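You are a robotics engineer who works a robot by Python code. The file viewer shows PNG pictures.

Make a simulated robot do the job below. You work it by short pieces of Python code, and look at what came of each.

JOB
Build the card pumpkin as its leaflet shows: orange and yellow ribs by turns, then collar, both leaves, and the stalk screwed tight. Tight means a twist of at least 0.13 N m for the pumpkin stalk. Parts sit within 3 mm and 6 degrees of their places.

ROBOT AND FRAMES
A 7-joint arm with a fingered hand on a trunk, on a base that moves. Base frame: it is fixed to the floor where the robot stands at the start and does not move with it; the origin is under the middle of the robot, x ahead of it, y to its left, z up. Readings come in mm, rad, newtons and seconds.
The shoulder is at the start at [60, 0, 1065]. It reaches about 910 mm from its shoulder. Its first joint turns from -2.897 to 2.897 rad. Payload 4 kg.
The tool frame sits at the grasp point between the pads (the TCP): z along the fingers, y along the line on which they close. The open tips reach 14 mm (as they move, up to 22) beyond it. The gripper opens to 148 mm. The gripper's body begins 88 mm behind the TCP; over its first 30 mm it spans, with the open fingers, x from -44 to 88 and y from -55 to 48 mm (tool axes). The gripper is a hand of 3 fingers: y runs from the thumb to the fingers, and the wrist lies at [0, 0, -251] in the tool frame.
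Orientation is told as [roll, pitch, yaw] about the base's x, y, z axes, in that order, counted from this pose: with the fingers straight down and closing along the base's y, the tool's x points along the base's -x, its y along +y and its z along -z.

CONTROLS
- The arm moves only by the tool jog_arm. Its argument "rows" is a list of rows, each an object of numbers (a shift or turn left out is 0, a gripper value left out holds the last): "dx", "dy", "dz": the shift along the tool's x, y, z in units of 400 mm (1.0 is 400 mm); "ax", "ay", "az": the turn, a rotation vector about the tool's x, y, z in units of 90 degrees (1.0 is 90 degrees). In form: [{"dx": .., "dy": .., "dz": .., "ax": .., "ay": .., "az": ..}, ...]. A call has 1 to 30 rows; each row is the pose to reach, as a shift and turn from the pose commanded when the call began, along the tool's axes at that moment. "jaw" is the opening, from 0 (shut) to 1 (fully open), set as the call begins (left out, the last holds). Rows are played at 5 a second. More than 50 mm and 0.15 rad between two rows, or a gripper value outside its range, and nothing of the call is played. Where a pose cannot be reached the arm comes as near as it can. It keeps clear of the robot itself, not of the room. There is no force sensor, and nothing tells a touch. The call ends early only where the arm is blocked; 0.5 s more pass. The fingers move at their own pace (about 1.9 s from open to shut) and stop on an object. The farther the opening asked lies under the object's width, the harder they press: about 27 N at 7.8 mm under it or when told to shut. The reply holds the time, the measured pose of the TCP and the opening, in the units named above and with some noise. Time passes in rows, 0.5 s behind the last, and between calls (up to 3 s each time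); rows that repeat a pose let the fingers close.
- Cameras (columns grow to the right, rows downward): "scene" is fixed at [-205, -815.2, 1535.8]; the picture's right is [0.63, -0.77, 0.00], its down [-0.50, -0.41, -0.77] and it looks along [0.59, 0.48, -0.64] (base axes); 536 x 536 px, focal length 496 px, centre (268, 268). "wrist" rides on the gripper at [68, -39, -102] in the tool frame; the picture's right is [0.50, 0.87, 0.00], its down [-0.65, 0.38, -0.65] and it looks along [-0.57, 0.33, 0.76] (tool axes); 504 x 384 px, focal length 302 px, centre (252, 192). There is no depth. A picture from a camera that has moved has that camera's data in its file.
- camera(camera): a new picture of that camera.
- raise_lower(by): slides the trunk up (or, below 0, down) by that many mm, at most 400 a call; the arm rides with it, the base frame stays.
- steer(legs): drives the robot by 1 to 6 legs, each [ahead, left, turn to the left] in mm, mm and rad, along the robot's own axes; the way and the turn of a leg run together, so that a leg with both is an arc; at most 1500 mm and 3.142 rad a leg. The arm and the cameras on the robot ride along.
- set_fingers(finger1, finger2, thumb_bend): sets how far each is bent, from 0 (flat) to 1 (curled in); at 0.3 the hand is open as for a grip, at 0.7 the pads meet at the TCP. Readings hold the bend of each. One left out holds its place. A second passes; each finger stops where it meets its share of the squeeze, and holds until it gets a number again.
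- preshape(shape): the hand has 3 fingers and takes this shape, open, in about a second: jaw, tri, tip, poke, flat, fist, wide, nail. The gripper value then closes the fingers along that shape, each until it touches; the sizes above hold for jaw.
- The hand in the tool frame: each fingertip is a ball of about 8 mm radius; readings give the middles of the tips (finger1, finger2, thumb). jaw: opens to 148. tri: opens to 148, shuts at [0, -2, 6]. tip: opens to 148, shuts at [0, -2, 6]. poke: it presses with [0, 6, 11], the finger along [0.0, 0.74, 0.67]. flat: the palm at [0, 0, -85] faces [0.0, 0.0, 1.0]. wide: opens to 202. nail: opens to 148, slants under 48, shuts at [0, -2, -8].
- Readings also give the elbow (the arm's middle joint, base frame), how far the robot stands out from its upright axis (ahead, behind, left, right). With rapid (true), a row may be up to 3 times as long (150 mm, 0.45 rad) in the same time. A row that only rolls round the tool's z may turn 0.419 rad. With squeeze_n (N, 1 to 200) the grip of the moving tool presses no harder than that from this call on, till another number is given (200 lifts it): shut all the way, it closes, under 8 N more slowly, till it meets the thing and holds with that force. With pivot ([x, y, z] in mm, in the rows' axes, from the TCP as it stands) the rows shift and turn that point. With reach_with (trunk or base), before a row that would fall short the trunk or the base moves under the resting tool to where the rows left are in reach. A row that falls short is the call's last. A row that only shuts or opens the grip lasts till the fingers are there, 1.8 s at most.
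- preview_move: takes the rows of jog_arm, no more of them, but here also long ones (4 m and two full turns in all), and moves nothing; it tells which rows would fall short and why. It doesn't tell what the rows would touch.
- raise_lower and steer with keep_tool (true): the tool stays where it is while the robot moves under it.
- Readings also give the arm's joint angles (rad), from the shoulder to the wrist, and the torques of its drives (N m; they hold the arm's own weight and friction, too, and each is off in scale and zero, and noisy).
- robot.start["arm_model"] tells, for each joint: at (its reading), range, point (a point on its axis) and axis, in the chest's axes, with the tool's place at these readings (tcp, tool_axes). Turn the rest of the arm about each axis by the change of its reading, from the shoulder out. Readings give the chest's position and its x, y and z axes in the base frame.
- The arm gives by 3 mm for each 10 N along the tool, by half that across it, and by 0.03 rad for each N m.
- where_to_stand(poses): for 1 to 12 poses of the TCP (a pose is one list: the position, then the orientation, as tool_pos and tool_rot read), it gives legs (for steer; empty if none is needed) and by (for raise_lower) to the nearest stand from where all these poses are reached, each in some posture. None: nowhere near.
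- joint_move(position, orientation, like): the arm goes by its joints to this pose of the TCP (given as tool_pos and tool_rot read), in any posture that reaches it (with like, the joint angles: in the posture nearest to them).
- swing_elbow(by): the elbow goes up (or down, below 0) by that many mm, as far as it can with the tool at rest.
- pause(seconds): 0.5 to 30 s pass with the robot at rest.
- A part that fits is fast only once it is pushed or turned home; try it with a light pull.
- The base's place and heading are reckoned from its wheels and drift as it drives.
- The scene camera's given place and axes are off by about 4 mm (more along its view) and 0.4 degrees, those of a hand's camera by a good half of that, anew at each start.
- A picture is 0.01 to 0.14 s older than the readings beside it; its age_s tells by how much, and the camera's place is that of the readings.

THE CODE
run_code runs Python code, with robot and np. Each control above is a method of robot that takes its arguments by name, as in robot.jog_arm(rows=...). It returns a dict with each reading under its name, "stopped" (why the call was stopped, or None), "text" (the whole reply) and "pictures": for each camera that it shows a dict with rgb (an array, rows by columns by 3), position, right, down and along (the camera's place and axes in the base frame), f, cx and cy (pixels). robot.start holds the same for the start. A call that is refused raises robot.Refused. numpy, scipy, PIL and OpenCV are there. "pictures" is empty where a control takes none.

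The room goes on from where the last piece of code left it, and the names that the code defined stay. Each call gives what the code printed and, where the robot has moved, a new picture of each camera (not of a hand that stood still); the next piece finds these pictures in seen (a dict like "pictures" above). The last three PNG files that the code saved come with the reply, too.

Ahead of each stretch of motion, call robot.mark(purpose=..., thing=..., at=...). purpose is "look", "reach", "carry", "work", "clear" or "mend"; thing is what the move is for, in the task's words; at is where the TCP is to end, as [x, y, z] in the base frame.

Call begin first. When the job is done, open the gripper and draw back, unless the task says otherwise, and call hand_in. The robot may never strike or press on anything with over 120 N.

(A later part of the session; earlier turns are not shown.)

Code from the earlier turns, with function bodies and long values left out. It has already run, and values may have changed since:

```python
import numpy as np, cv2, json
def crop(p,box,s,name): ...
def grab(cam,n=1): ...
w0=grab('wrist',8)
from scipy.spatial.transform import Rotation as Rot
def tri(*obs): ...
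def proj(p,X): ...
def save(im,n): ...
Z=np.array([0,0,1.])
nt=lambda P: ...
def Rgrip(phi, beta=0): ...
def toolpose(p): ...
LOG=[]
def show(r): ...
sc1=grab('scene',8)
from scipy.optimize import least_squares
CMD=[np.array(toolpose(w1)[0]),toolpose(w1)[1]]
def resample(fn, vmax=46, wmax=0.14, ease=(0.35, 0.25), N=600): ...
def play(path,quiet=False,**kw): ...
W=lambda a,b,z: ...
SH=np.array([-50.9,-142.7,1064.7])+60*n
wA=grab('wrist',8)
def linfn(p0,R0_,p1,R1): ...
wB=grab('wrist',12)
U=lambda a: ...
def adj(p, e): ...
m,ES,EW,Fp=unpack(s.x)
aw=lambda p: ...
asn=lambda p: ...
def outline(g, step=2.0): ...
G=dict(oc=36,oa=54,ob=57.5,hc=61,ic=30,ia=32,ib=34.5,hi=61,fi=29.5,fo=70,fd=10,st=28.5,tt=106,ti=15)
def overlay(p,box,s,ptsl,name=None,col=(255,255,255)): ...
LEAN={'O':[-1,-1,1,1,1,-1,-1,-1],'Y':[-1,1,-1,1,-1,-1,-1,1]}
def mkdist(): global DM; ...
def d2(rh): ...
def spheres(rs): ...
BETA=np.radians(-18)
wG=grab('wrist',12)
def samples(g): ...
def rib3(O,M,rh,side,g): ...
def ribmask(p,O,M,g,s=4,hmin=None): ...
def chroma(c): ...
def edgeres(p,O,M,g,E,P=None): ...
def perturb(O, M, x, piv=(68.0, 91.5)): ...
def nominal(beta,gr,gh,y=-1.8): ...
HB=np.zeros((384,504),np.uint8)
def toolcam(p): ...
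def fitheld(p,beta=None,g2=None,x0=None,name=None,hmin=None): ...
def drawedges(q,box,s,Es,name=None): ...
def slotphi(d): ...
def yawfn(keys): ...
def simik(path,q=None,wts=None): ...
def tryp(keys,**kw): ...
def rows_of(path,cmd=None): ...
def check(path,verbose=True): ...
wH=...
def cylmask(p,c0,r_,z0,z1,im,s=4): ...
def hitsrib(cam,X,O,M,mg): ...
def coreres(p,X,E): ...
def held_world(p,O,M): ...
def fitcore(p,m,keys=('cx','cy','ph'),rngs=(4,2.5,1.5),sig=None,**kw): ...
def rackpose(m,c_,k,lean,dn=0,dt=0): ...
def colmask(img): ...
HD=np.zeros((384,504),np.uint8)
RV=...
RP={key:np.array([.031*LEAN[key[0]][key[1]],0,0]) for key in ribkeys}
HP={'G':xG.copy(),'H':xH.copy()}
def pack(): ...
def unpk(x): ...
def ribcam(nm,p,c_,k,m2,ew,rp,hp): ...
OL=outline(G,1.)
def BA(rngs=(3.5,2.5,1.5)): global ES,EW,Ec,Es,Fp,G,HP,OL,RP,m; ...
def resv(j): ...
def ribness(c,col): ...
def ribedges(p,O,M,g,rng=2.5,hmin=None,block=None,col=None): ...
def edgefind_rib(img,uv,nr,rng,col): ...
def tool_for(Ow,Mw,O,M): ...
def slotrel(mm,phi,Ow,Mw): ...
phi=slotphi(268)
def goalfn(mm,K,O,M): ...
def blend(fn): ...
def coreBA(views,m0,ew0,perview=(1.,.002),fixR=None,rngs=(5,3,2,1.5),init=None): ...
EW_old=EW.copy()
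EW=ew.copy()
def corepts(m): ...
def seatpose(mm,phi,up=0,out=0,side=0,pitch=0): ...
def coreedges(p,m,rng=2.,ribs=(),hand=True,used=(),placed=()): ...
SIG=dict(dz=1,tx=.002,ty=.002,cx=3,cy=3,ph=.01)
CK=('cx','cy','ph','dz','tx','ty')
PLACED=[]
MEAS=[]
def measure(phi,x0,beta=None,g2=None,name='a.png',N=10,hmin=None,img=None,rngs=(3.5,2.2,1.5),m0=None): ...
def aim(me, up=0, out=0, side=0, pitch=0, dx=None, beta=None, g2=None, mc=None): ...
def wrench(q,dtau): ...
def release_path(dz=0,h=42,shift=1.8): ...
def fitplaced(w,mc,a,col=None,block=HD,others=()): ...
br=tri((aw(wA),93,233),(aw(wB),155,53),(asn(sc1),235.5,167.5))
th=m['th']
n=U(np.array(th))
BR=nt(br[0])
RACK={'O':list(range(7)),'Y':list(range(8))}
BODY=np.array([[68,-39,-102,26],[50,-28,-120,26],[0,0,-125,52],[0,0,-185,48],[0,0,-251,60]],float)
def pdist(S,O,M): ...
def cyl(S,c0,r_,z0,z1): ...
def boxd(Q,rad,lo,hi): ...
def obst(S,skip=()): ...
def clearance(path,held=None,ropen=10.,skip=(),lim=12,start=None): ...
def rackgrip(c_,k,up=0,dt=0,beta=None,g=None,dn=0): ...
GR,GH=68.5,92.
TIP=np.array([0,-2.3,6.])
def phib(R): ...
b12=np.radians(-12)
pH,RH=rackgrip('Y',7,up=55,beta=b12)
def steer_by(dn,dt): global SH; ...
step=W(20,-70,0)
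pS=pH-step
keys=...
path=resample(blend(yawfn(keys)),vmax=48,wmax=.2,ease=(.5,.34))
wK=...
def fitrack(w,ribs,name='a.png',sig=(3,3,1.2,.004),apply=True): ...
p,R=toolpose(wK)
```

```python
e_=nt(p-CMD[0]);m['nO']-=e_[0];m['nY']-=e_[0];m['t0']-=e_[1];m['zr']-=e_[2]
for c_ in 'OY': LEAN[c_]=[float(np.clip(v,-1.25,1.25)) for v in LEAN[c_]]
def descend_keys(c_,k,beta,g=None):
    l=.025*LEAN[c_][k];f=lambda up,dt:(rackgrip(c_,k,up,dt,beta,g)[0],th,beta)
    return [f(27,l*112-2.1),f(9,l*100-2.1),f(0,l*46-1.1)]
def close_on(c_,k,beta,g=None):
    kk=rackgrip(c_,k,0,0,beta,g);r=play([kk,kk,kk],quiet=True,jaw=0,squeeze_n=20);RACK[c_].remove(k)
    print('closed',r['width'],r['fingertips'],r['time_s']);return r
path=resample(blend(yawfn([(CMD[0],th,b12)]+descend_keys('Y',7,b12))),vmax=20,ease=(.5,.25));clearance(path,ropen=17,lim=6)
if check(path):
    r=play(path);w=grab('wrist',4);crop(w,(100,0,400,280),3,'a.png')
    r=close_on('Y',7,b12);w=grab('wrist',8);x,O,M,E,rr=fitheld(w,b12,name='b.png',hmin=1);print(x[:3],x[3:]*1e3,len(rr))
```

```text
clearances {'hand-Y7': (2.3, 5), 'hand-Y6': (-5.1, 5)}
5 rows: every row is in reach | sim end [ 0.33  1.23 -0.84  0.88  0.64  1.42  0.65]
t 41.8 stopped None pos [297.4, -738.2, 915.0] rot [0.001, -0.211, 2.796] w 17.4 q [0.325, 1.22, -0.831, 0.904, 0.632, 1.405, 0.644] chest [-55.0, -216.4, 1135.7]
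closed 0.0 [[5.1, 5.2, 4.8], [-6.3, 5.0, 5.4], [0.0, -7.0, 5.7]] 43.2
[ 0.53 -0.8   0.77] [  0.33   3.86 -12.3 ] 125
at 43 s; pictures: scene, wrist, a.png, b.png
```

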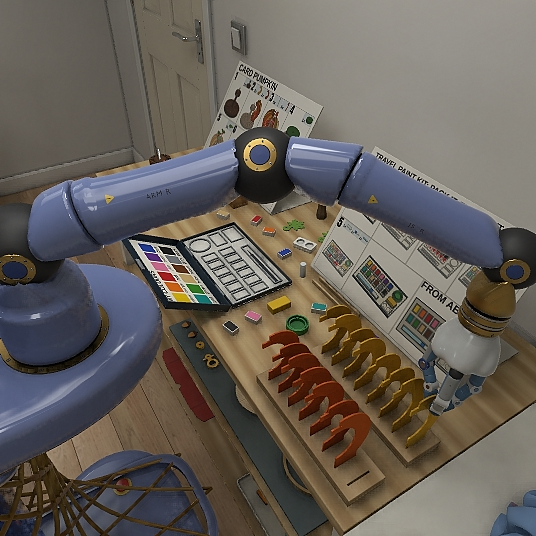

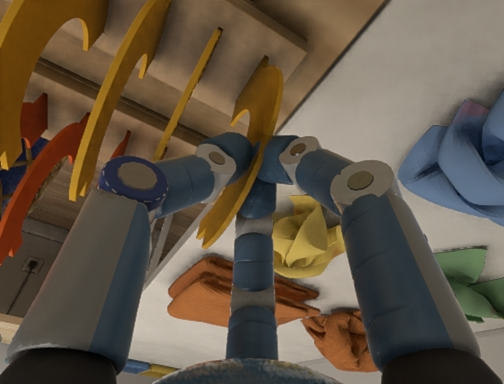

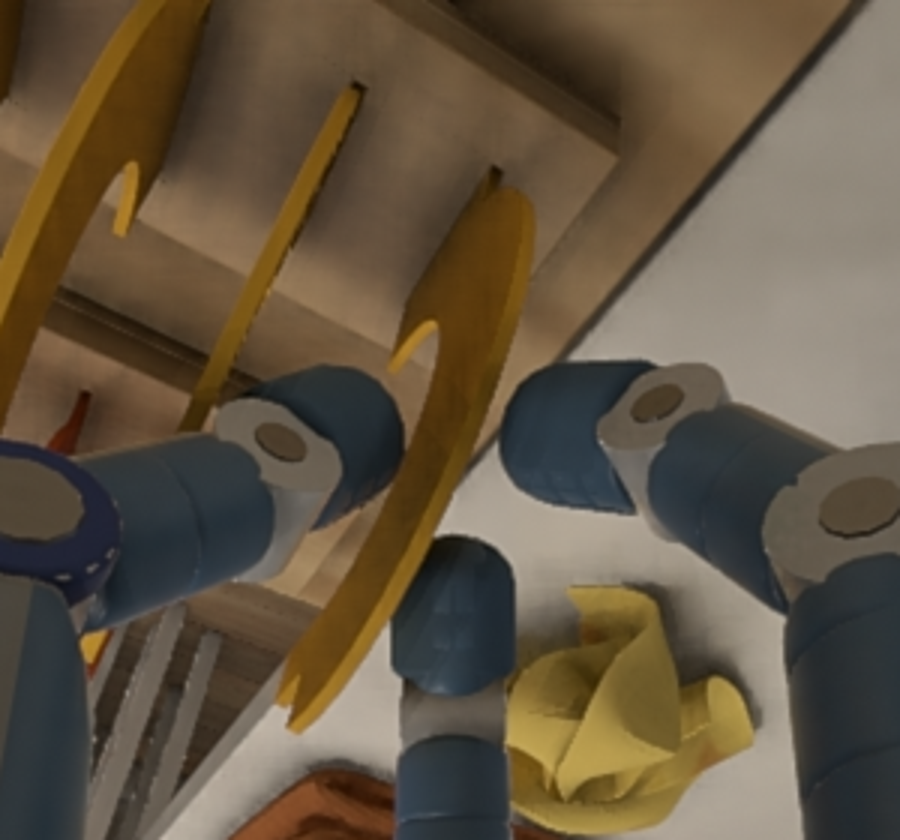

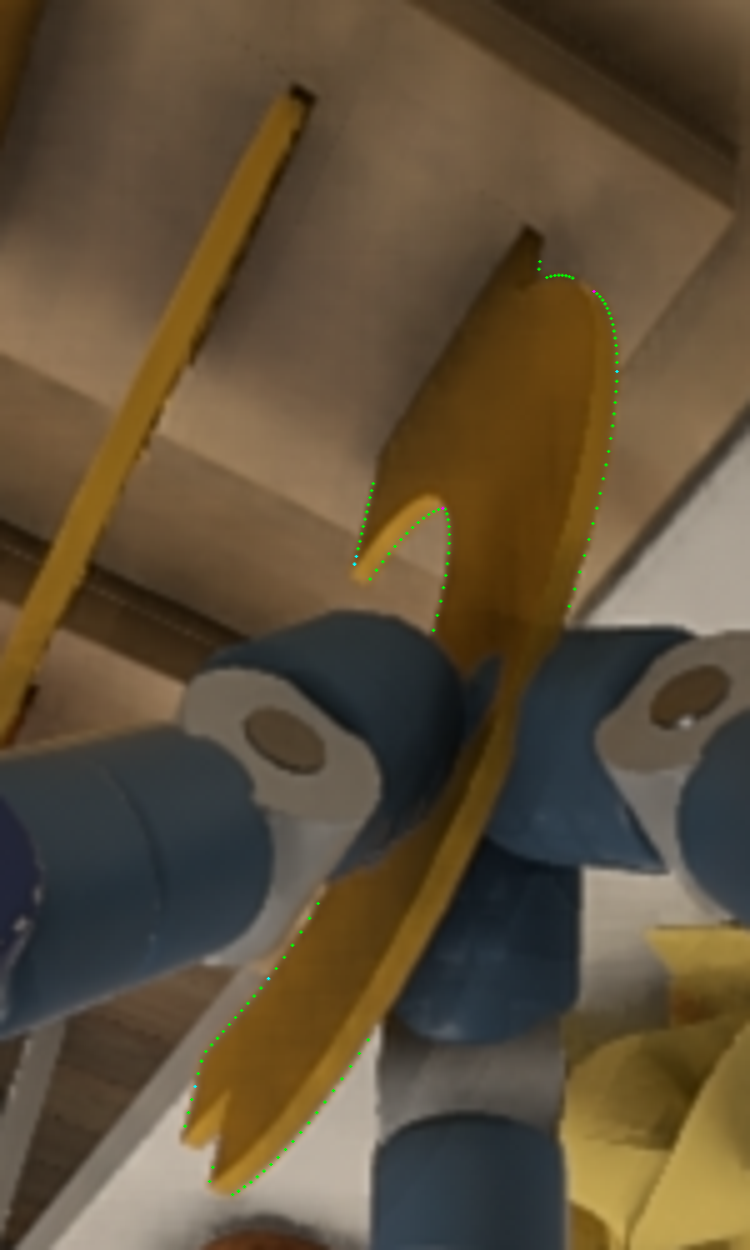

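```python
def heldnow(x,beta,g2=None):
    g2=g2 or (GR,GH);return perturb(*nominal(beta,*g2),x,g2)
def carry_path(phi,beta,O,M,vias,mid=None,lift=(-28,14,140),relax=6,vmax=48,wmax=.2,g2=None):
    # vias: (dphi, up, out, side[, tilt relaxed in degrees]) about the slot; the last one is the hover
    p0,R0_=CMD[0].copy(),CMD[1].copy();rl=np.radians(relax)
    pre=[(p0+Z*5,R0_),(p0+Z*14,R0_),(p0+Z*29,R0_)]
    On,Mn=nominal(beta,*(g2 or (GR,GH)));K=[]
    for v in vias:
        p,R=tool_for(*seatpose(m,phi+v[0],*v[1:4]),On,Mn);K.append((p,phi+v[0],beta+np.radians(v[4] if len(v)>4 else 0)))
    a=p0+W(*lift);b=K[0][0];yaw=K[0][1]-th
    A,B=nt(a),nt(b)
    mid=mid or [(W(min(A[0],440),A[1]+.3*(B[1]-A[1]),A[2]+10),.3),(W(.5*(450+B[0]),A[1]+.72*(B[1]-A[1]),max(A[2]-18,B[2])),.74)]
    keys=[(pre[-1][0],th,beta),(p0+W(lift[0]*.3,0,85),th,beta+rl*.6),(a,th+.03*yaw,beta+rl)]+[(p,th+f*yaw,beta+rl*(1-f)+(K[0][2]-beta)*f) for p,f in mid]+K
    fn=yawfn(keys);pe,Re=tool_for(*seatpose(m,phi+vias[-1][0],*vias[-1][1:4]),O,M);pn,Rn=fn(1);ps,Rs=fn(0)
    d1,r1=pe-pn,Rot.from_matrix(Rn.T@Re).as_rotvec();r0=Rot.from_matrix(Rs.T@R0_).as_rotvec()
    def g(x):
        p,R=fn(x);k=x**2;return p+d1*k,R@Rot.from_rotvec(r1*k+r0*(1-x)**2).as_matrix()
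    return pre+resample(g,vmax=vmax,wmax=wmax,ease=(.6,.17))
phi=slotphi(245.6);beta=b12;xh=x+np.array([0,0,0,-.012,-.008,0]);O,M=heldnow(xh,beta)
path=carry_path(phi,beta,O,M,[(-.1,55,75,0),(0,32,25,0),(0,20,1,0)],vmax=62,wmax=.25)
print(len(path));clearance(path,(O,M));
if len(path)<=30 and check(path):
    print([nt(p).round().tolist() for p,_ in path])
```

```text
26
clearances {'hand-Y6': (0.8, 1), 'rib-Y6': (6.1, 6), 'rib-lid': (10.5, 21), 'rib-table': (9.3, 23), 'rib-P268': (8.8, 26), 'rib-disc': (7.0, 26), 'rib-hub': (7.7, 26), 'hand-P268': (7.6, 26), 'rib-post': (11.7, 26)}
26 rows: every row is in reach | sim end [-0.9   0.75  0.02  1.5   0.05  0.69 -1.85]
[[531.0, -596.0, 920.0], [531.0, -596.0, 929.0], [531.0, -596.0, 944.0], [526.0, -596.0, 980.0], [511.0, -591.0, 1038.0], [494.0, -554.0, 1059.0], [479.0, -504.0, 1062.0], [465.0, -452.0, 1064.0], [452.0, -401.0, 1065.0], [440.0, -353.0, 1065.0], [432.0, -309.0, 1065.0], [428.0, -266.0, 1063.0], [425.0, -225.0, 1060.0], [424.0, -183.0, 1056.0], [424.0, -142.0, 1052.0], [423.0, -100.0, 1047.0], [420.0, -57.0, 1041.0], [415.0, -13.0, 1035.0], [406.0, 32.0, 1026.0], [396.0, 78.0, 1014.0], [387.0, 125.0, 1000.0], [383.0, 169.0, 983.0], [396.0, 202.0, 965.0], [416.0, 222.0, 953.0], [425.0, 238.0, 944.0], [428.0, 246.0, 939.0]]
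at 43 s; pictures: scene, wrist
```

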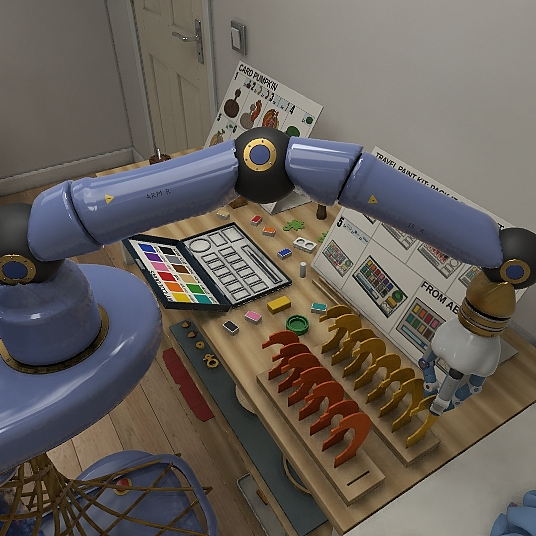

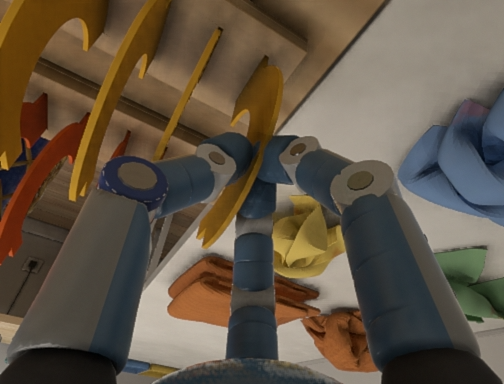

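```python
def fit_rows(mk,vm=(48,52,56,60,66,72,80)):
    for v in vm:
        path=mk(vmax=v,wmax=v/250)
        if len(path)<=30: return path
def needs_rapid(path):
    pts=[tuple(CMD)]+path
    return any(np.linalg.norm(a[0]-b[0])>49.5 or Rot.from_matrix(a[1].T@b[1]).magnitude()>.147 for a,b in zip(pts[:-1],pts[1:]))
def run(path,**kw):
    if needs_rapid(path): kw['rapid']=True
    return play(path,quiet=True,**kw)
path=fit_rows(lambda **k:carry_path(phi,beta,O,M,[(-.1,66,75,0),(0,34,25,0),(0,20,1,0)],lift=(-30,4,148),**k))
cl=clearance(path,(O,M))
if check(path):
    robot.mark(purpose='carry',thing='yellow rib',at=tool_for(*seatpose(m,phi),O,M)[0].tolist())
    r=run(path);print(r['time_s'],r['joint angles'],r['fingertips'])
    me=measure(phi,xh,beta,rngs=(6,4,2.2,1.5))
```

```text
clearances {'hand-Y6': (0.8, 1), 'rib-P268': (8.8, 29), 'rib-hub': (7.7, 30), 'rib-disc': (7.0, 30), 'hand-P268': (7.6, 30), 'rib-post': (11.7, 30)}
30 rows: every row is in reach | sim end [-0.91  0.75 -0.    1.5   0.06  0.69 -1.86]
49.6 [-0.906, 0.752, 0.003, 1.489, 0.063, 0.698, -1.864] [[3.7, 4.5, 5.4], [-5.6, 3.3, 5.1], [0.7, -8.1, 6.4]]
held [ 0.83 -0.19  1.42] [-56.46  23.12 -23.27] 162 0.2 | core [-0.03  0.15  0.39 -0.35 -0.19 -1.45] 116 19 0.05 | arm [ 1.82  0.71 -1.18] [ 0.4   5.54 -1.45]
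  out/side/up  foot in [-2.83 -3.06 20.91] foot out [-2.84 -3.58 20.  ] tab [-0.41  2.27 21.07] grip [-0.49  1.44 19.89]
at 50 s; pictures: scene, wrist, a.png
```

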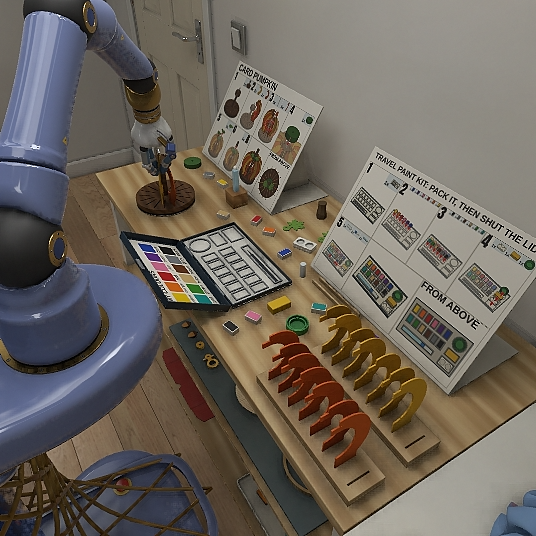

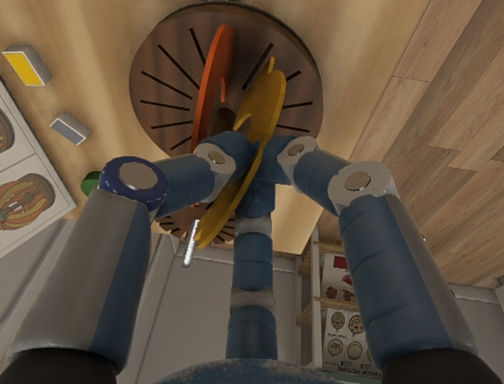

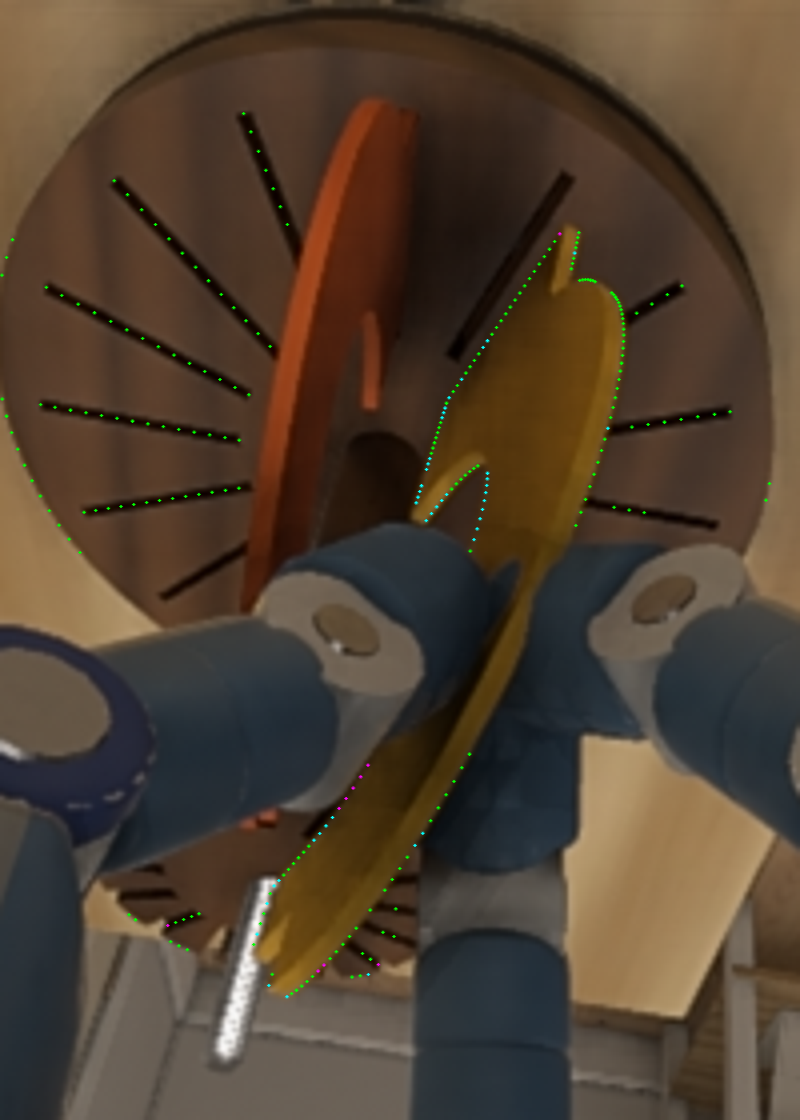

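```python
for i in range(5): G['io%d'%i]=0.;G['oo%d'%i]=0.
G['bO']=0.;G['bY']=0.
def segs(g):
    def oe(a):
        a=np.asarray(a);d=sum(g['oo%d'%i]*np.cos((i+3)*a+(np.pi/2 if i%2 else 0)) for i in range(5))
        return np.stack([g['oc']+(g['oa']+d)*np.cos(a),g['hc']+(g['ob']+d)*np.sin(a)],-1)
    def ie(a):
        a=np.asarray(a);d=sum(g['io%d'%i]*np.cos((i+3)*a+(np.pi/2 if i%2 else 0)) for i in range(5))
        return np.stack([g['ic']+(g['ia']+d)*np.cos(a),g['hi']+(g['ib']+d)*np.sin(a)],-1)
    a0=-np.arccos((g['fo']-g['oc'])/g['oa']);a1=np.arccos((g['st']-g['oc'])/g['oa']);a2=-np.arccos(np.clip((g['fi']-g['ic'])/g['ia'],-1,1))
    L=lambda a,b,k:np.array(a,float)+(np.array(b,float)-np.array(a,float))*np.linspace(0,1,k+1)[:,None]
    tb=ie(np.pi/2)[1]
    return [L((g['fi'],-g['fd']),(g['fo'],-g['fd']),26),L((g['fo'],-g['fd']),(g['fo'],oe(a0)[1]),14),oe(np.linspace(a0,a1,90)),L((g['st'],oe(a1)[1]),(g['st'],g['tt']),7),L((g['st'],g['tt']),(g['ti'],g['tt']),8),
      L((g['ti'],g['tt']),(g['ti'],tb),7),L((g['ti'],tb),ie(np.pi/2),9),ie(np.linspace(np.pi/2,a2,56)),L((g['fi'],ie(a2)[1]),(g['fi'],-g['fd']),22)]
# items: (camera, O, M, prior sigmas, hmin, block, colour)
def toolq(w): return toolcam(w)
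IT=[]
for w_,x_,b_,g_,col in [(wG,HP['G'],BETA,(68,91.5),'O'),(wH,HP['H'],BETA,(68,91.5),'O'),(MEAS[0]['w'],MEAS[0]['x'],BETA,(68,91.5),'O'),(MEAS[1]['w'],MEAS[1]['x'],BETA,(68,91.5),'O'),(me['w'],me['x'],b12,(GR,GH),'Y')]:
    IT.append([toolcam(w_),*heldnow(x_,b_,g_),np.array([3,3,3,.05,.05,.05]),None,HB,col])
IT.append([toolcam(w),*heldnow(x,b12),np.array([3,3,3,.05,.003,.01]),1,HB,'Y'])
def others_block(q,mm,c_,k,base,pres):
    b=base.copy()
    for cc,kk in pres:
        if (cc,kk)!=(c_,k) and abs(kk-k)<4:
            O2,M2=rackpose(mm,cc,kk,.027*LEAN0[cc][kk])
            if ((rib3(O2,M2,OL,np.zeros(len(OL)),G)-q['position'])@q['along']).min()>15: b|=cv2.dilate(ribmask(q,O2,M2,G,1,hmin=0),np.ones((5,5),np.uint8))
    return b
LEAN0={'O':[-1,-1,1,1,1,-1,-1,-1],'Y':[-1,1,-1,1,-1,-1,-1,1]}
mold={**m,'nO':395.9,'nY':511.8,'t0':-370.4,'zr':817.2};allr=[(c_,k) for c_ in 'OY' for k in range(8)]
for nm,p_,c_,k,blk in RV[:8]:
    q=adj(p_,EW_old);IT.append([q,*rackpose(mold,c_,k,*RP[(c_,k)]),np.array([1.5,1.5,1.5,.02,.002,.004]),1,others_block(q,mold,c_,k,blk,allr),c_])
mK={**mold,'nO':392.07,'nY':507.94,'t0':-369.96,'zr':816.46}
for c_,k,l in [('Y',7,.031),('Y',5,-.024),('Y',4,-.022),('O',4,.035)]:
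    q=adj(wK,EW);IT.append([q,*rackpose(mK,c_,k,l),np.array([1.5,1.5,1.5,.02,.002,.004]),1,others_block(q,mK,c_,k,HD|HB,[a for a in allr if a!=('O',7)]),c_])
gk2=['oc','oa','ob','ic','ia','ib','hi','fo','fd','st','tt','ti','T','bO','bY']+['io%d'%i for i in range(5)]+['oo%d'%i for i in range(5)]
gs=np.array([2]*12+[.3,.3,.3]+[.5]*10);G2=dict(G);xs=np.zeros((len(IT),6))
for rng in (2.5,1.5):
    Es=[ribedges(it[0],*perturb(it[1],it[2],x_),G2,rng,hmin=it[4],block=it[5],col=it[6]) for it,x_ in zip(IT,xs)]
    def f(v,split=False):
        g={**G2,**dict(zip(gk2,v))};P=samples(g)[0];xx=v[len(gk2):].reshape(-1,6)
        r=[(edgeres(it[0],*perturb(it[1],it[2],x_),g,E,P)+g['b'+it[6]])*E['w']/.25 for it,x_,E in zip(IT,xx,Es)]
        r.append(np.r_[np.ravel([x_/it[3] for it,x_ in zip(IT,xx)]),(v[:len(gk2)]-[G[k] for k in gk2])/gs])
        return r if split else np.concatenate(r)
    s=least_squares(f,np.r_[[G2[k] for k in gk2],xs.ravel()],loss='cauchy',f_scale=1.5,x_scale='jac',max_nfev=12)
    G2.update(zip(gk2,s.x));xs=s.x[len(gk2):].reshape(-1,6)
print({k:round(float(G2[k]),2) for k in gk2});print([round(float(np.median(np.abs(a)))*.25,2) for a in f(s.x,True)]);print(xs*[1,1,1,1e3,1e3,1e3])
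ims=[drawedges(IT[j][0],(170,15,310,260),3,[(Es[j],edgeres(IT[j][0],*perturb(IT[j][1],IT[j][2],xs[j]),G2,Es[j])+G2['b'+IT[j][6]])]) for j in (0,2,4)];save(np.hstack(ims),'a.png')
```

```text
{'oc': 38.93, 'oa': 51.87, 'ob': 58.16, 'ic': 29.84, 'ia': 33.21, 'ib': 35.07, 'hi': 59.64, 'fo': 70.43, 'fd': 12.24, 'st': 29.02, 'tt': 106.41, 'ti': 15.12, 'T': 2.43, 'bO': -0.02, 'bY': 0.02, 'io0': -0.22, 'io1': -0.02, 'io2': -0.07, 'io3': -0.07, 'io4': -0.01, 'oo0': 0.02, 'oo1': 0.09, 'oo2': -0.06, 'oo3': 0.03, 'oo4': 0.06}
[0.11, 0.11, 0.12, 0.11, 0.11, 0.09, 0.1, 0.09, 0.08, 0.1, 0.08, 0.12, 0.09, 0.1, 0.08, 0.1, 0.1, 0.13, 0.03]
[[-0.9  -0.14 -0.08  1.42  1.96  1.79]
 [-0.69 -0.07  0.02  0.45  2.33  3.12]
 [ 0.3   0.17  0.28 -1.61  4.99  2.07]
 [ 0.35  0.17  0.3  -1.56  5.52  2.08]
 [ 0.17  0.1   0.21 -1.3   4.87  1.64]
 [-0.2  -0.07  0.01  0.42 -0.43  1.27]
 [ 0.03  0.39  0.53 -3.93  1.22 -0.35]
 [ 0.07  0.04 -0.25 -6.59  0.04 -0.25]
 [ 0.    0.25  1.21 -3.22 -0.05  0.33]
 [-0.04  0.03  0.21  0.17  0.38 -0.54]
 [-0.28  0.23 -0.39 -0.83 -1.18 -0.84]
 [ 0.13  0.1   0.27  0.58  0.41  3.66]
 [ 0.44 -0.1  -0.27  0.02 -0.19 -1.04]
 [-0.79  0.27 -0.88  2.84 -0.01  0.98]
 [-0.69 -0.26 -1.47  3.99 -0.16  1.68]
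 [-0.05  0.02  0.17 -1.26 -0.39  0.01]
 [ 0.67 -0.34  1.18  2.17 -0.44 -0.53]
 [-0.26  0.69  0.01 -2.72 -0.98 -4.79]]
at 50 s; pictures: a.png
```

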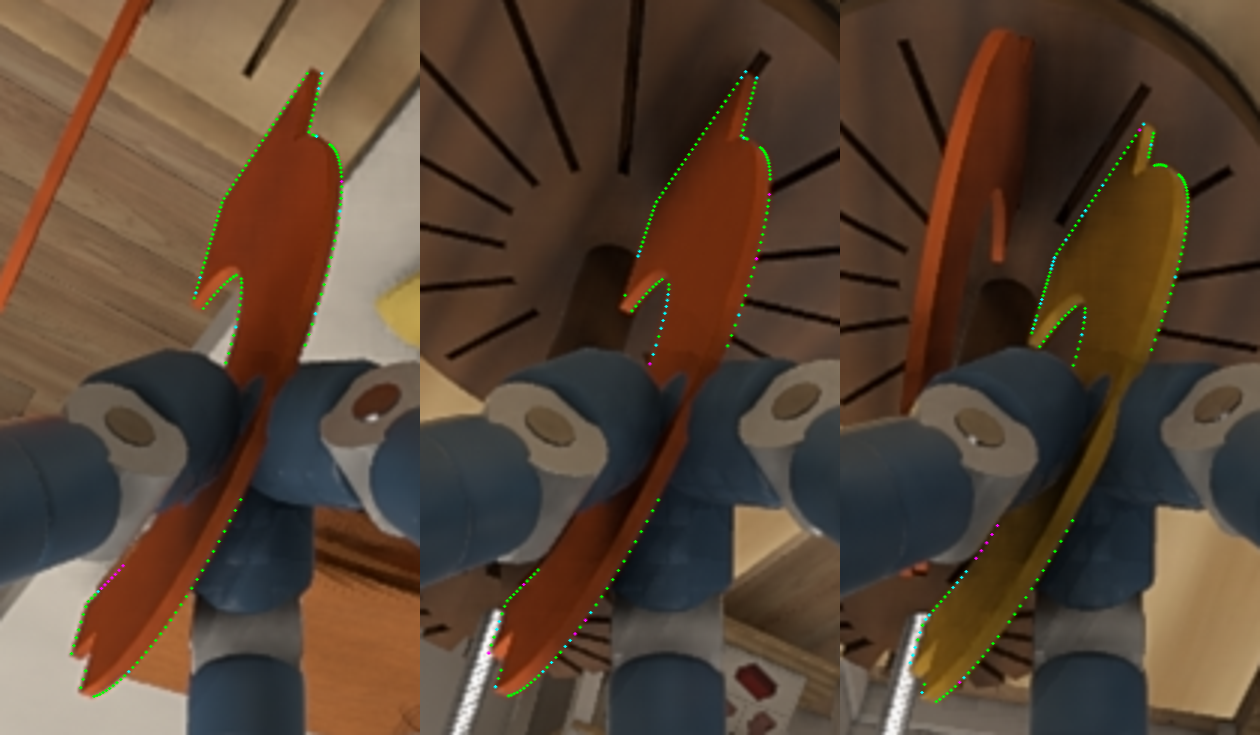

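```python
G.update(G2);mkdist();OL=outline(G,1.);ROFF=(m['ri']+m['ro'])/2-(G['fi']+G['fo'])/2
me=measure(phi,me['x'],beta,img=me['w'],name=None)
PIT=.035
k=aim(me,up=15,out=-.9,pitch=PIT,dx=np.array([0,0,0,-.002,0,0]))
r=play([linfn(*CMD,*k)(s_) for s_ in (.5,.85,1)],quiet=True);print(r['time_s']);me=measure(phi,me['x'],beta)
```

```text
held [ 1.   -0.09  1.61] [-57.49  27.55 -21.81] 160 0.14 | core [-0.02  0.15  0.35 -0.36 -0.19 -1.41] 115 19 0.05 | arm [ 1.82  0.71 -1.18] [ 0.4   5.54 -1.45]
  out/side/up  foot in [-3.05 -3.14 21.3 ] foot out [-3.07 -3.62 20.21] tab [-0.14  2.3  21.5 ] grip [-0.25  1.54 20.09]
50.5
held [1.36 0.33 2.85] [-60.19  22.13 -24.3 ] 144 0.12 | core [-0.4  -0.78 -0.65 -0.2   0.33  0.41] 108 21 0.06 | arm [1.06 0.28 0.15] [ 3.86  3.46 -3.2 ]
  out/side/up  foot in [-0.46 -0.23 18.76] foot out [-0.49 -0.41 17.31] tab [ 3.33  0.09 19.19] grip [ 3.19 -0.16 17.31]
at 50 s; pictures: scene, wrist, a.png
```

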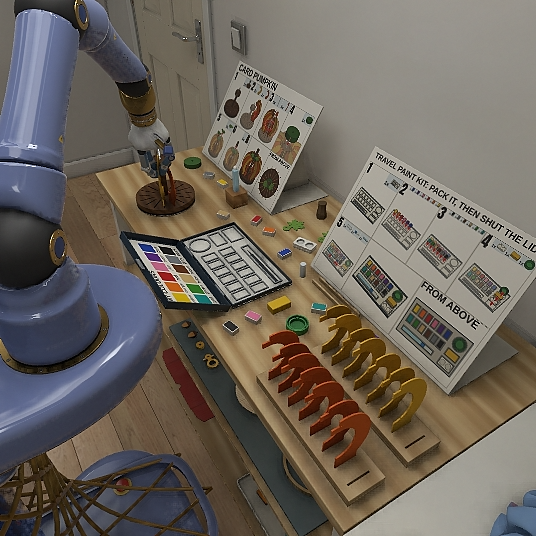

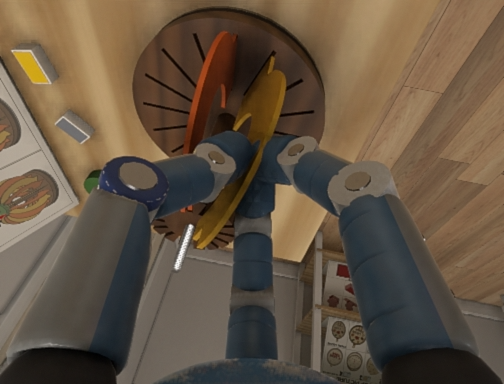

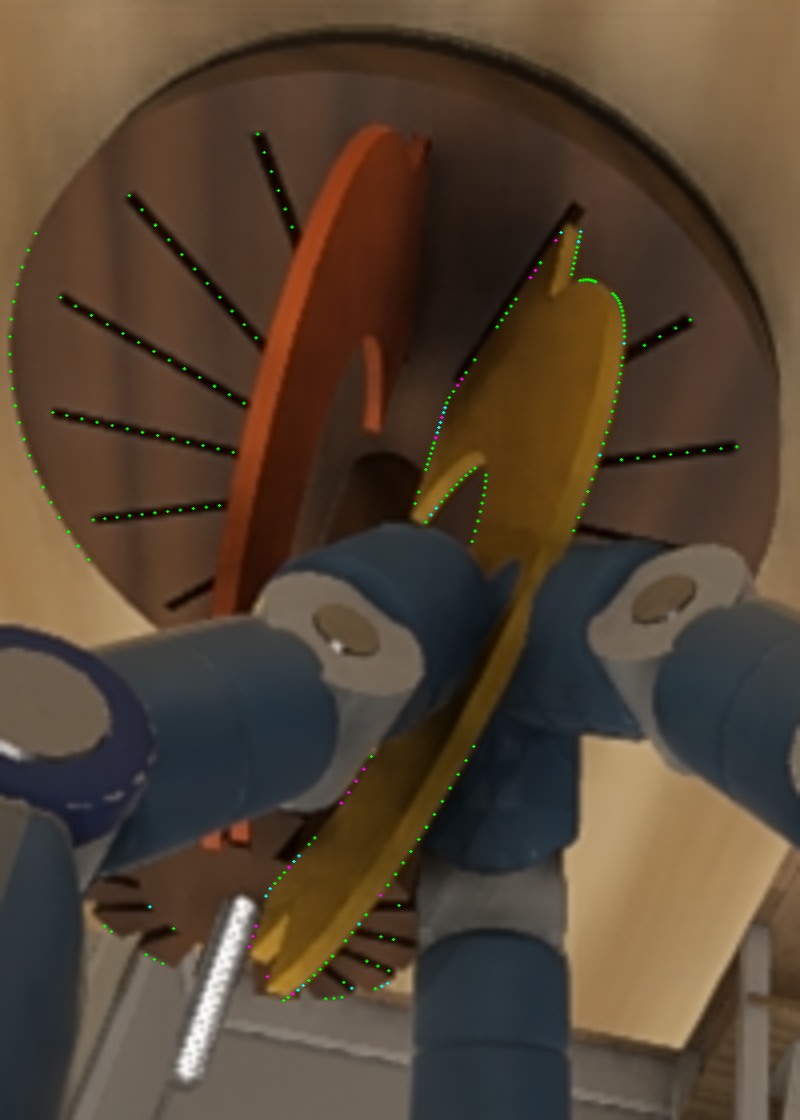

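```python
def capverts(g):
    S=segs(g);return np.array([S[0][-1],S[8][0],S[5][0],S[3][0]])
def capedges(q,O,M,g,col,rng=2.,hmin=None):
    V_=capverts(g);X=rib3(O,M,V_,np.zeros(4),g);uv=proj(q,X);tt=proj(q,X+M[:,1]*.1)-uv;tt/=np.linalg.norm(tt,axis=1)[:,None];nr=np.c_[tt[:,1],-tt[:,0]]
    nr*=np.sign(nr[:,1]*[-1,1,1,1])[:,None]
    # search along the edge that runs into the corner, so that the profile stays on the rib
    back=np.array([[0,1.],[1,0],[1,0],[1,0]]);dr=uv-proj(q,rib3(O,M,V_+back,np.zeros(4),g));dr/=np.linalg.norm(dr,axis=1)[:,None]
    dr=dr+nr;dr/=np.linalg.norm(dr,axis=1)[:,None]
    off,con,ci,co=edgefind_rib(q['rgb'],uv,dr,rng,col);ok=np.isfinite(off)
    if hmin is not None: ok[0]=False
    return dict(i=np.where(ok)[0],uv=(uv+dr*off[:,None])[ok],nr=nr[ok],w=np.minimum(1,con[ok]/35))
CB=np.zeros(4)
def capres(q,O,M,g,C,V_=None):
    V_=capverts(g) if V_ is None else V_
    return ((proj(q,rib3(O,M,V_[C['i']],np.zeros(len(C['i'])),g))-C['uv'])*C['nr']).sum(1)-CB[C['i']]
for j in range(6):
    it=IT[j];O_,M_=perturb(it[1],it[2],xs[j]);C=capedges(it[0],O_,M_,G,it[6],hmin=it[4]);print(j,C['i'],capres(it[0],O_,M_,G,C),C['w'])
q=toolcam(me['w']);C=capedges(q,me['O'],me['M'],G,'Y');print(C['i'],capres(q,me['O'],me['M'],G,C),C['w'])
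a,b=MEAS[-2]['w'],MEAS[-1]['w'];q0_=toolcam(a);C=capedges(q0_,MEAS[-2]['O'],MEAS[-2]['M'],G,'Y');print(C['uv'],capedges(q,me['O'],me['M'],G,'Y')['uv'])
```

```text
0 [0 1 2 3] [ 0.95 -0.1   0.48 -0.36] [1. 1. 1. 1.]
1 [0 1 2 3] [ 1.15 -0.28  0.34 -0.26] [1. 1. 1. 1.]
2 [0 2 3] [ 0.68 -0.49 -0.18] [0.94 1.   1.  ]
3 [2 3] [0.84 0.5 ] [1. 1.]
4 [0 1 3] [0.38 0.27 0.08] [1. 1. 1.]
5 [1 2 3] [-0.23  0.24 -0.54] [1. 1. 1.]
[1 2 3] [0.4  2.25 1.76] [1. 1. 1.]
[[273.18  56.91]
 [234.52 130.27]
 [199.34 248.1 ]] [[234.42 130.21]
 [194.29 239.86]
 [198.79 248.15]]
at 50 s; pictures: none, as the robot has not moved
```

```python
CB=np.array([.8,-.1,.3,-.2])
def fitheld(p,beta=None,g2=None,x0=None,name=None,hmin=None,ts=None,col=None):
    g2=g2 or (GR,GH);q=toolcam(p);O0,M0=nominal(BETA if beta is None else beta,*g2);x=np.zeros(6) if x0 is None else x0.copy();P=samples(G)[0];Vc=capverts(G)
    xp=np.zeros(6) if ts is None else x0.copy();sg=np.array([2,2,2,.08,.04,.05]) if ts is None else np.array([ts,1,ts,.08,.04,.05])
    for rng in (5,3,2,1.5):
        O,M=perturb(O0,M0,x,g2);E=ribedges(q,O,M,G,rng,hmin=hmin,block=HB,col=col)
        cc=col or ('O' if np.median(E['ci'][:,1]/E['ci'][:,0])<.56 else 'Y');C=capedges(q,O,M,G,cc,min(rng,3),hmin)
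        wt=E['w']*np.where(E['uv'][:,1]>170,.6,1)
        def f(x):
            O,M=perturb(O0,M0,x,g2);return np.r_[edgeres(q,O,M,G,E,P)*wt/.3,capres(q,O,M,G,C,Vc)*C['w']/.35]
        def f2(x):
            r=f(x);c_=1.3 if rng<3 else 4;return np.r_[np.sign(r)*c_*np.sqrt(np.log1p((r/c_)**2)),(x-xp)/sg]
        s=least_squares(f2,x,x_scale=[1,1,1,.01,.01,.01]);x=s.x
    O,M=perturb(O0,M0,x,g2);rr=edgeres(q,O,M,G,E,P)
    if name: drawedges(q,(160,10,310,260),5,[(E,rr)],name)
    return x,O,M,E,rr
TS=.2
def measure(phi,x0,beta=None,g2=None,name='a.png',N=10,hmin=None,img=None,rngs=(3.5,2.2,1.5),m0=None,ts=None):
    w=img or grab('wrist',N);m0=m0 or m
    x,O,M,E,rr=fitheld(w,beta,g2,x0=x0,hmin=hmin,ts=ts or TS);Ow,Mw=held_world(w,O,M)
    used=[int(np.round((a-m0['ph'])/(np.pi/8)))%16 for a in PLACED+[phi]]
    mc,Ec,rc=fitcore(w,m0,keys=CK,sig=SIG,rngs=rngs,ribs=[(Ow,Mw)],placed=[seatpose(m0,a) for a in PLACED],used=used)
    rel=slotrel(mc,phi,Ow,Mw);tp,R=toolpose(w)
    out=dict(w=w,x=x,O=O,M=M,mc=mc,rel=rel,tp=tp,R=R,cmd=(CMD[0].copy(),CMD[1].copy()),time=LOG[-1]['time_s'],E=E,rr=rr,Ec=Ec,rc=rc,phi=phi)
    print('held',x[:3],x[3:]*1e3,len(rr),round(np.median(np.abs(rr)),2),'| core',np.array([mc[k]-m[k] for k in CK])*[1,1,1e3,1,1e3,1e3],len(rc),int(np.isin(Ec['K'],(2,4,5)).sum()),round(np.median(np.abs(rc)),2),'| arm',tp-CMD[0])
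    print('  out/side/up  foot in',rel[0],'foot out',rel[1],'tab',rel[2],'grip',rel[4])
    if name: drawedges(w,(130,0,330,280),4,[(E,rr),(Ec,rc)],name)
    MEAS.append(out);return out
x1=fitheld(w,b12,hmin=1)[0];print(x1*[1,1,1,1e3,1e3,1e3])
for ww in (a,b): print(fitheld(ww,b12,x0=me['x'])[0]*[1,1,1,1e3,1e3,1e3])
m1=measure(phi,np.r_[x1[0],0,x1[2],me['x'][3:]],beta,img=a,name=None,ts=.4);me=measure(phi,m1['x'],beta,img=b)
print('first rib again');PL=PLACED;PLACED=[];xx=fitheld(wG,BETA,(68,91.5),x0=HP['G'])[0]
for j,hm in ((0,None),(1,None),(2,None),(3,-7),(4,1),(5,1)): xx=measure(MEAS[j]['phi'],np.r_[xx[:3],MEAS[j]['x'][3:]],BETA,(68,91.5),img=MEAS[j]['w'],name=None,hmin=hm)['x']
PLACED=PL
```

```text
[  0.3   -0.86   0.9    0.97   1.97 -11.4 ]
[  0.82  -0.15   1.5  -57.02  25.02 -21.49]
[  0.88  -0.02   1.88 -58.23  22.04 -23.66]
held [ 0.65 -0.23  1.35] [-56.7   23.86 -21.74] 158 0.14 | core [-0.03  0.15  0.39 -0.35 -0.2  -1.45] 116 19 0.05 | arm [5.19 1.69 4.01]
  out/side/up  foot in [-3.02 -3.21 20.87] foot out [-3.03 -3.68 19.93] tab [-0.51  2.15 21.03] grip [-0.6   1.4  19.82]
held [ 0.68 -0.17  1.5 ] [-57.78  22.51 -23.61] 147 0.15 | core [-0.41 -0.78 -0.67 -0.2   0.28  0.49] 109 22 0.06 | arm [1.06 0.28 0.15]
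  out/side/up  foot in [-1.19 -0.44 17.4 ] foot out [-1.22 -0.6  15.94] tab [ 2.64 -0.39 17.84] grip [ 2.5  -0.59 15.94]
first rib again
held [-2.27  0.5   3.29] [-36.92 -26.06  -7.25] 161 0.13 | core [-0.44 -0.02  1.75  0.32  1.27  0.88] 167 13 0.06 | arm [ 26.77 -12.01  -3.92]
  out/side/up  foot in [-3.82  0.47 13.7 ] foot out [-3.82  0.69 13.83] tab [-4.15  0.61 13.65] grip [-4.14  0.89 13.82]
held [-2.13  0.62  3.54] [-37.75 -26.82  -7.89] 159 0.15 | core [-0.29 -1.57  1.98  0.32  2.2   0.21] 165 14 0.05 | arm [ 25.12 -17.68  -3.08]
  out/side/up  foot in [-0.04  0.75 15.17] foot out [-0.04  0.92 14.97] tab [ 0.48  0.49 15.24] grip [ 0.46  0.72 14.98]
held [-2.    0.66  3.63] [-37.93 -25.75  -7.93] 157 0.15 | core [-0.53  0.37  0.61 -0.95 -1.63  0.87] 165 15 0.05 | arm [ 23.84 -15.03  -4.95]
  out/side/up  foot in [-0.38 -0.01 14.76] foot out [-0.38  0.1  14.52] tab [ 0.25 -0.21 14.84] grip [ 0.23 -0.06 14.53]
held [-1.89  0.61  3.59] [-44.03 -17.47   1.45] 122 0.11 | core [ 0.94 -0.01  0.09  0.8  -0.47 -0.31] 168 29 0.05 | arm [ 25.98 -16.5   -9.36]
  out/side/up  foot in [-0.46 -0.22  8.94] foot out [-0.47  0.28  8.35] tab [1.09 0.13 9.13] grip [1.03 0.75 8.36]
held [-1.82  0.62  3.49] [-41.1  -19.39  -3.4 ] 114 0.11 | core [ 0.99 -0.11  0.9   0.64 -0.61 -0.55] 173 52 0.05 | arm [ 25.77 -15.32 -18.59]
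  out/side/up  foot in [-1.26 -0.41 -0.31] foot out [-1.26 -0.11 -0.81] tab [ 0.04 -0.31 -0.15] grip [-0.    0.07 -0.79]
held [-1.78  0.69  3.57] [-43.19 -18.84  -8.9 ] 104 0.11 | core [ 0.86 -0.06  0.85  0.63 -1.09 -0.68] 177 56 0.06 | arm [ 25.78 -15.08 -18.94]
  out/side/up  foot in [-1.61 -0.18 -0.48] foot out [-1.62 -0.11 -1.03] tab [-0.18  0.15 -0.3 ] grip [-0.22  0.23 -1.02]
at 50 s; pictures: a.png
```

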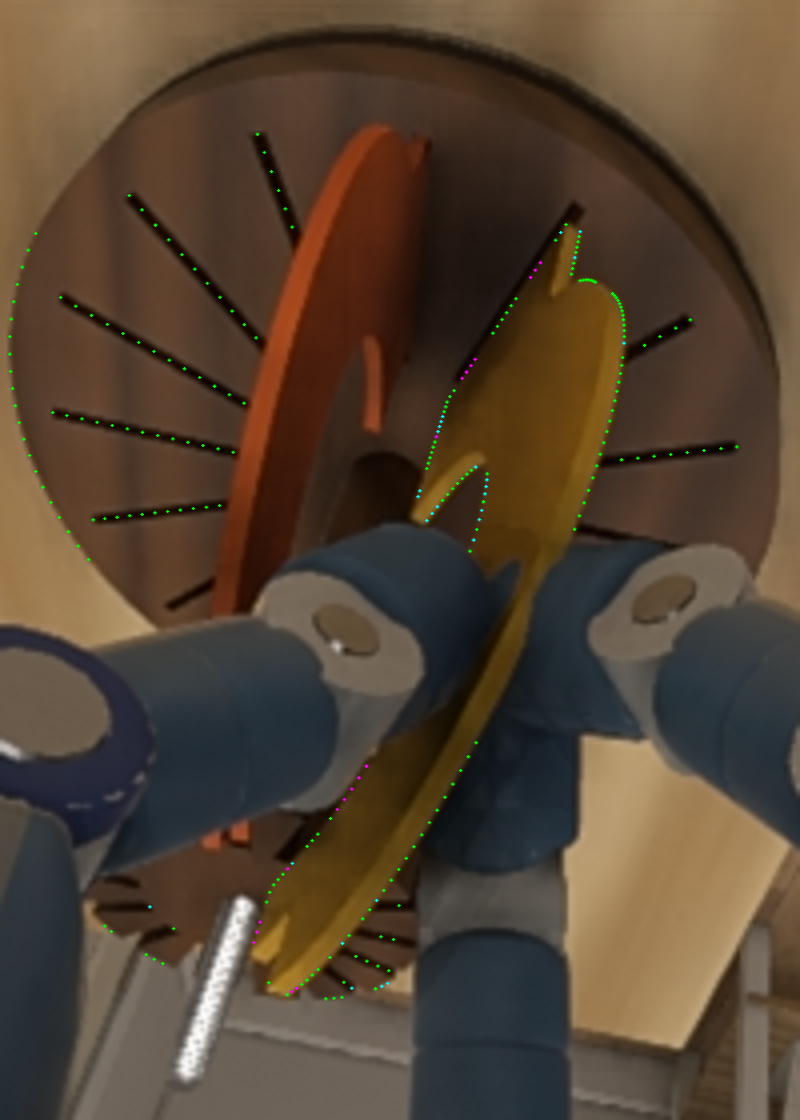

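```python
BO,BS,BU=-.5,-.1,-.8   # what the fit reads when the rib is truly on its place
k=aim(me,up=13.9+BU,out=-.8+BO,side=BS,pitch=PIT)
r=play([linfn(*CMD,*k)(s_) for s_ in (.7,1)],quiet=True);print(r['time_s']);me=measure(phi,me['x'],beta)
```

```text
51.0
held [ 0.74 -0.12  1.59] [-58.79  22.48 -23.85] 152 0.16 | core [-0.54 -0.4   0.53 -0.23  0.54 -1.25] 119 33 0.06 | arm [ 0.95  0.23 -0.52]
  out/side/up  foot in [-0.89  0.35 14.01] foot out [-0.91  0.21 12.63] tab [ 2.72  0.29 14.42] grip [ 2.59  0.11 12.63]
at 51 s; pictures: scene, wrist, a.png
```

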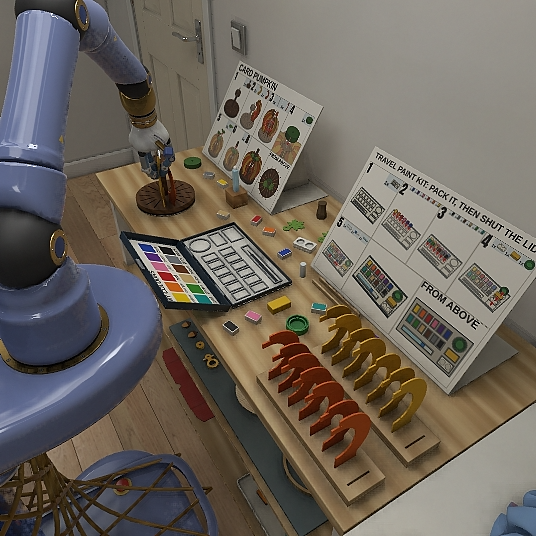

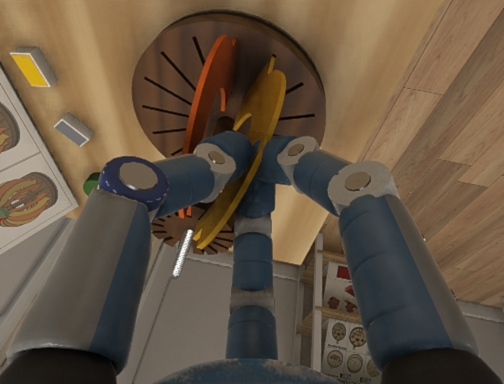

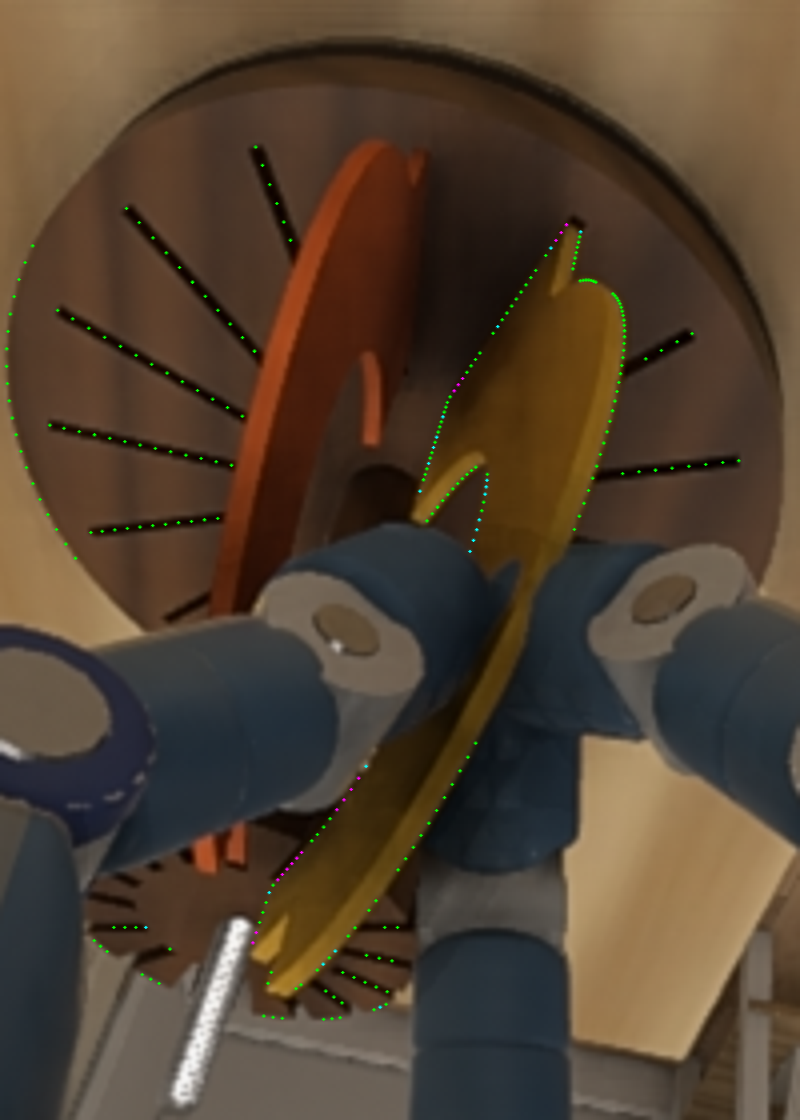

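```python
r=robot.camera(camera='wrist');print(r['pictures']['wrist']['age_s'],r['pictures']['wrist']['position'],me['w']['position'],me['w']['age_s'],[round(q['w']['age_s'],3) for q in MEAS[:8]])
me2=measure(phi,me['x'],beta,name=None)
```

```text
0.083 [ 448.7   -0.8 1017.5] [ 448.7   -0.8 1017.5] 0.083 [0.089, 0.087, 0.084, 0.097, 0.111, 0.109, 0.107, 0.087]
held [ 0.77 -0.11  1.64] [-58.77  22.5  -23.66] 151 0.14 | core [-0.54 -0.4   0.55 -0.22  0.59 -1.4 ] 120 34 0.06 | arm [ 0.95  0.23 -0.52]
  out/side/up  foot in [-0.86  0.36 14.06] foot out [-0.88  0.23 12.68] tab [ 2.75  0.27 14.47] grip [ 2.62  0.11 12.69]
at 51 s; pictures: none, as the robot has not moved
```

```python
me=me2
def insert_rows(me,rows,g2=None): return [aim(me,up=u+BU,out=o+BO,side=s_+BS,pitch=p_,g2=g2) for u,o,s_,p_ in rows]
INS=[(13,-.7,0,PIT),(12,-.7,0,PIT),(11.2,-.3,0,PIT),(10.4,.2,0,PIT),(9,.2,0,PIT),(7,.2,0,.03),(7,.2,0,.03)]
tq0=np.array(LOG[-1]['joint torques'])
robot.mark(purpose='work',thing='yellow rib',at=aim(me)[0].tolist())
r=play(insert_rows(me,INS),quiet=True);print(r['time_s'],wrench(r['joint angles'],np.array(r['joint torques'])-tq0))
me=measure(phi,me['x'],beta,hmin=-6,ts=1.5)
```

```text
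52.5 [ 0.43 -0.12 -0.88]
held [ 0.73 -0.17  1.57] [-62.58  22.33 -22.5 ] 123 0.12 | core [-0.69 -0.92  1.3  -1.45 -0.06  0.41] 125 41 0.05 | arm [ 1.16 -0.41 -1.9 ]
  out/side/up  foot in [-0.75 -0.22  7.29] foot out [-0.78  0.09  5.92] tab [ 2.81 -0.02  7.7 ] grip [2.68 0.37 5.93]
at 53 s; pictures: scene, wrist, a.png
```

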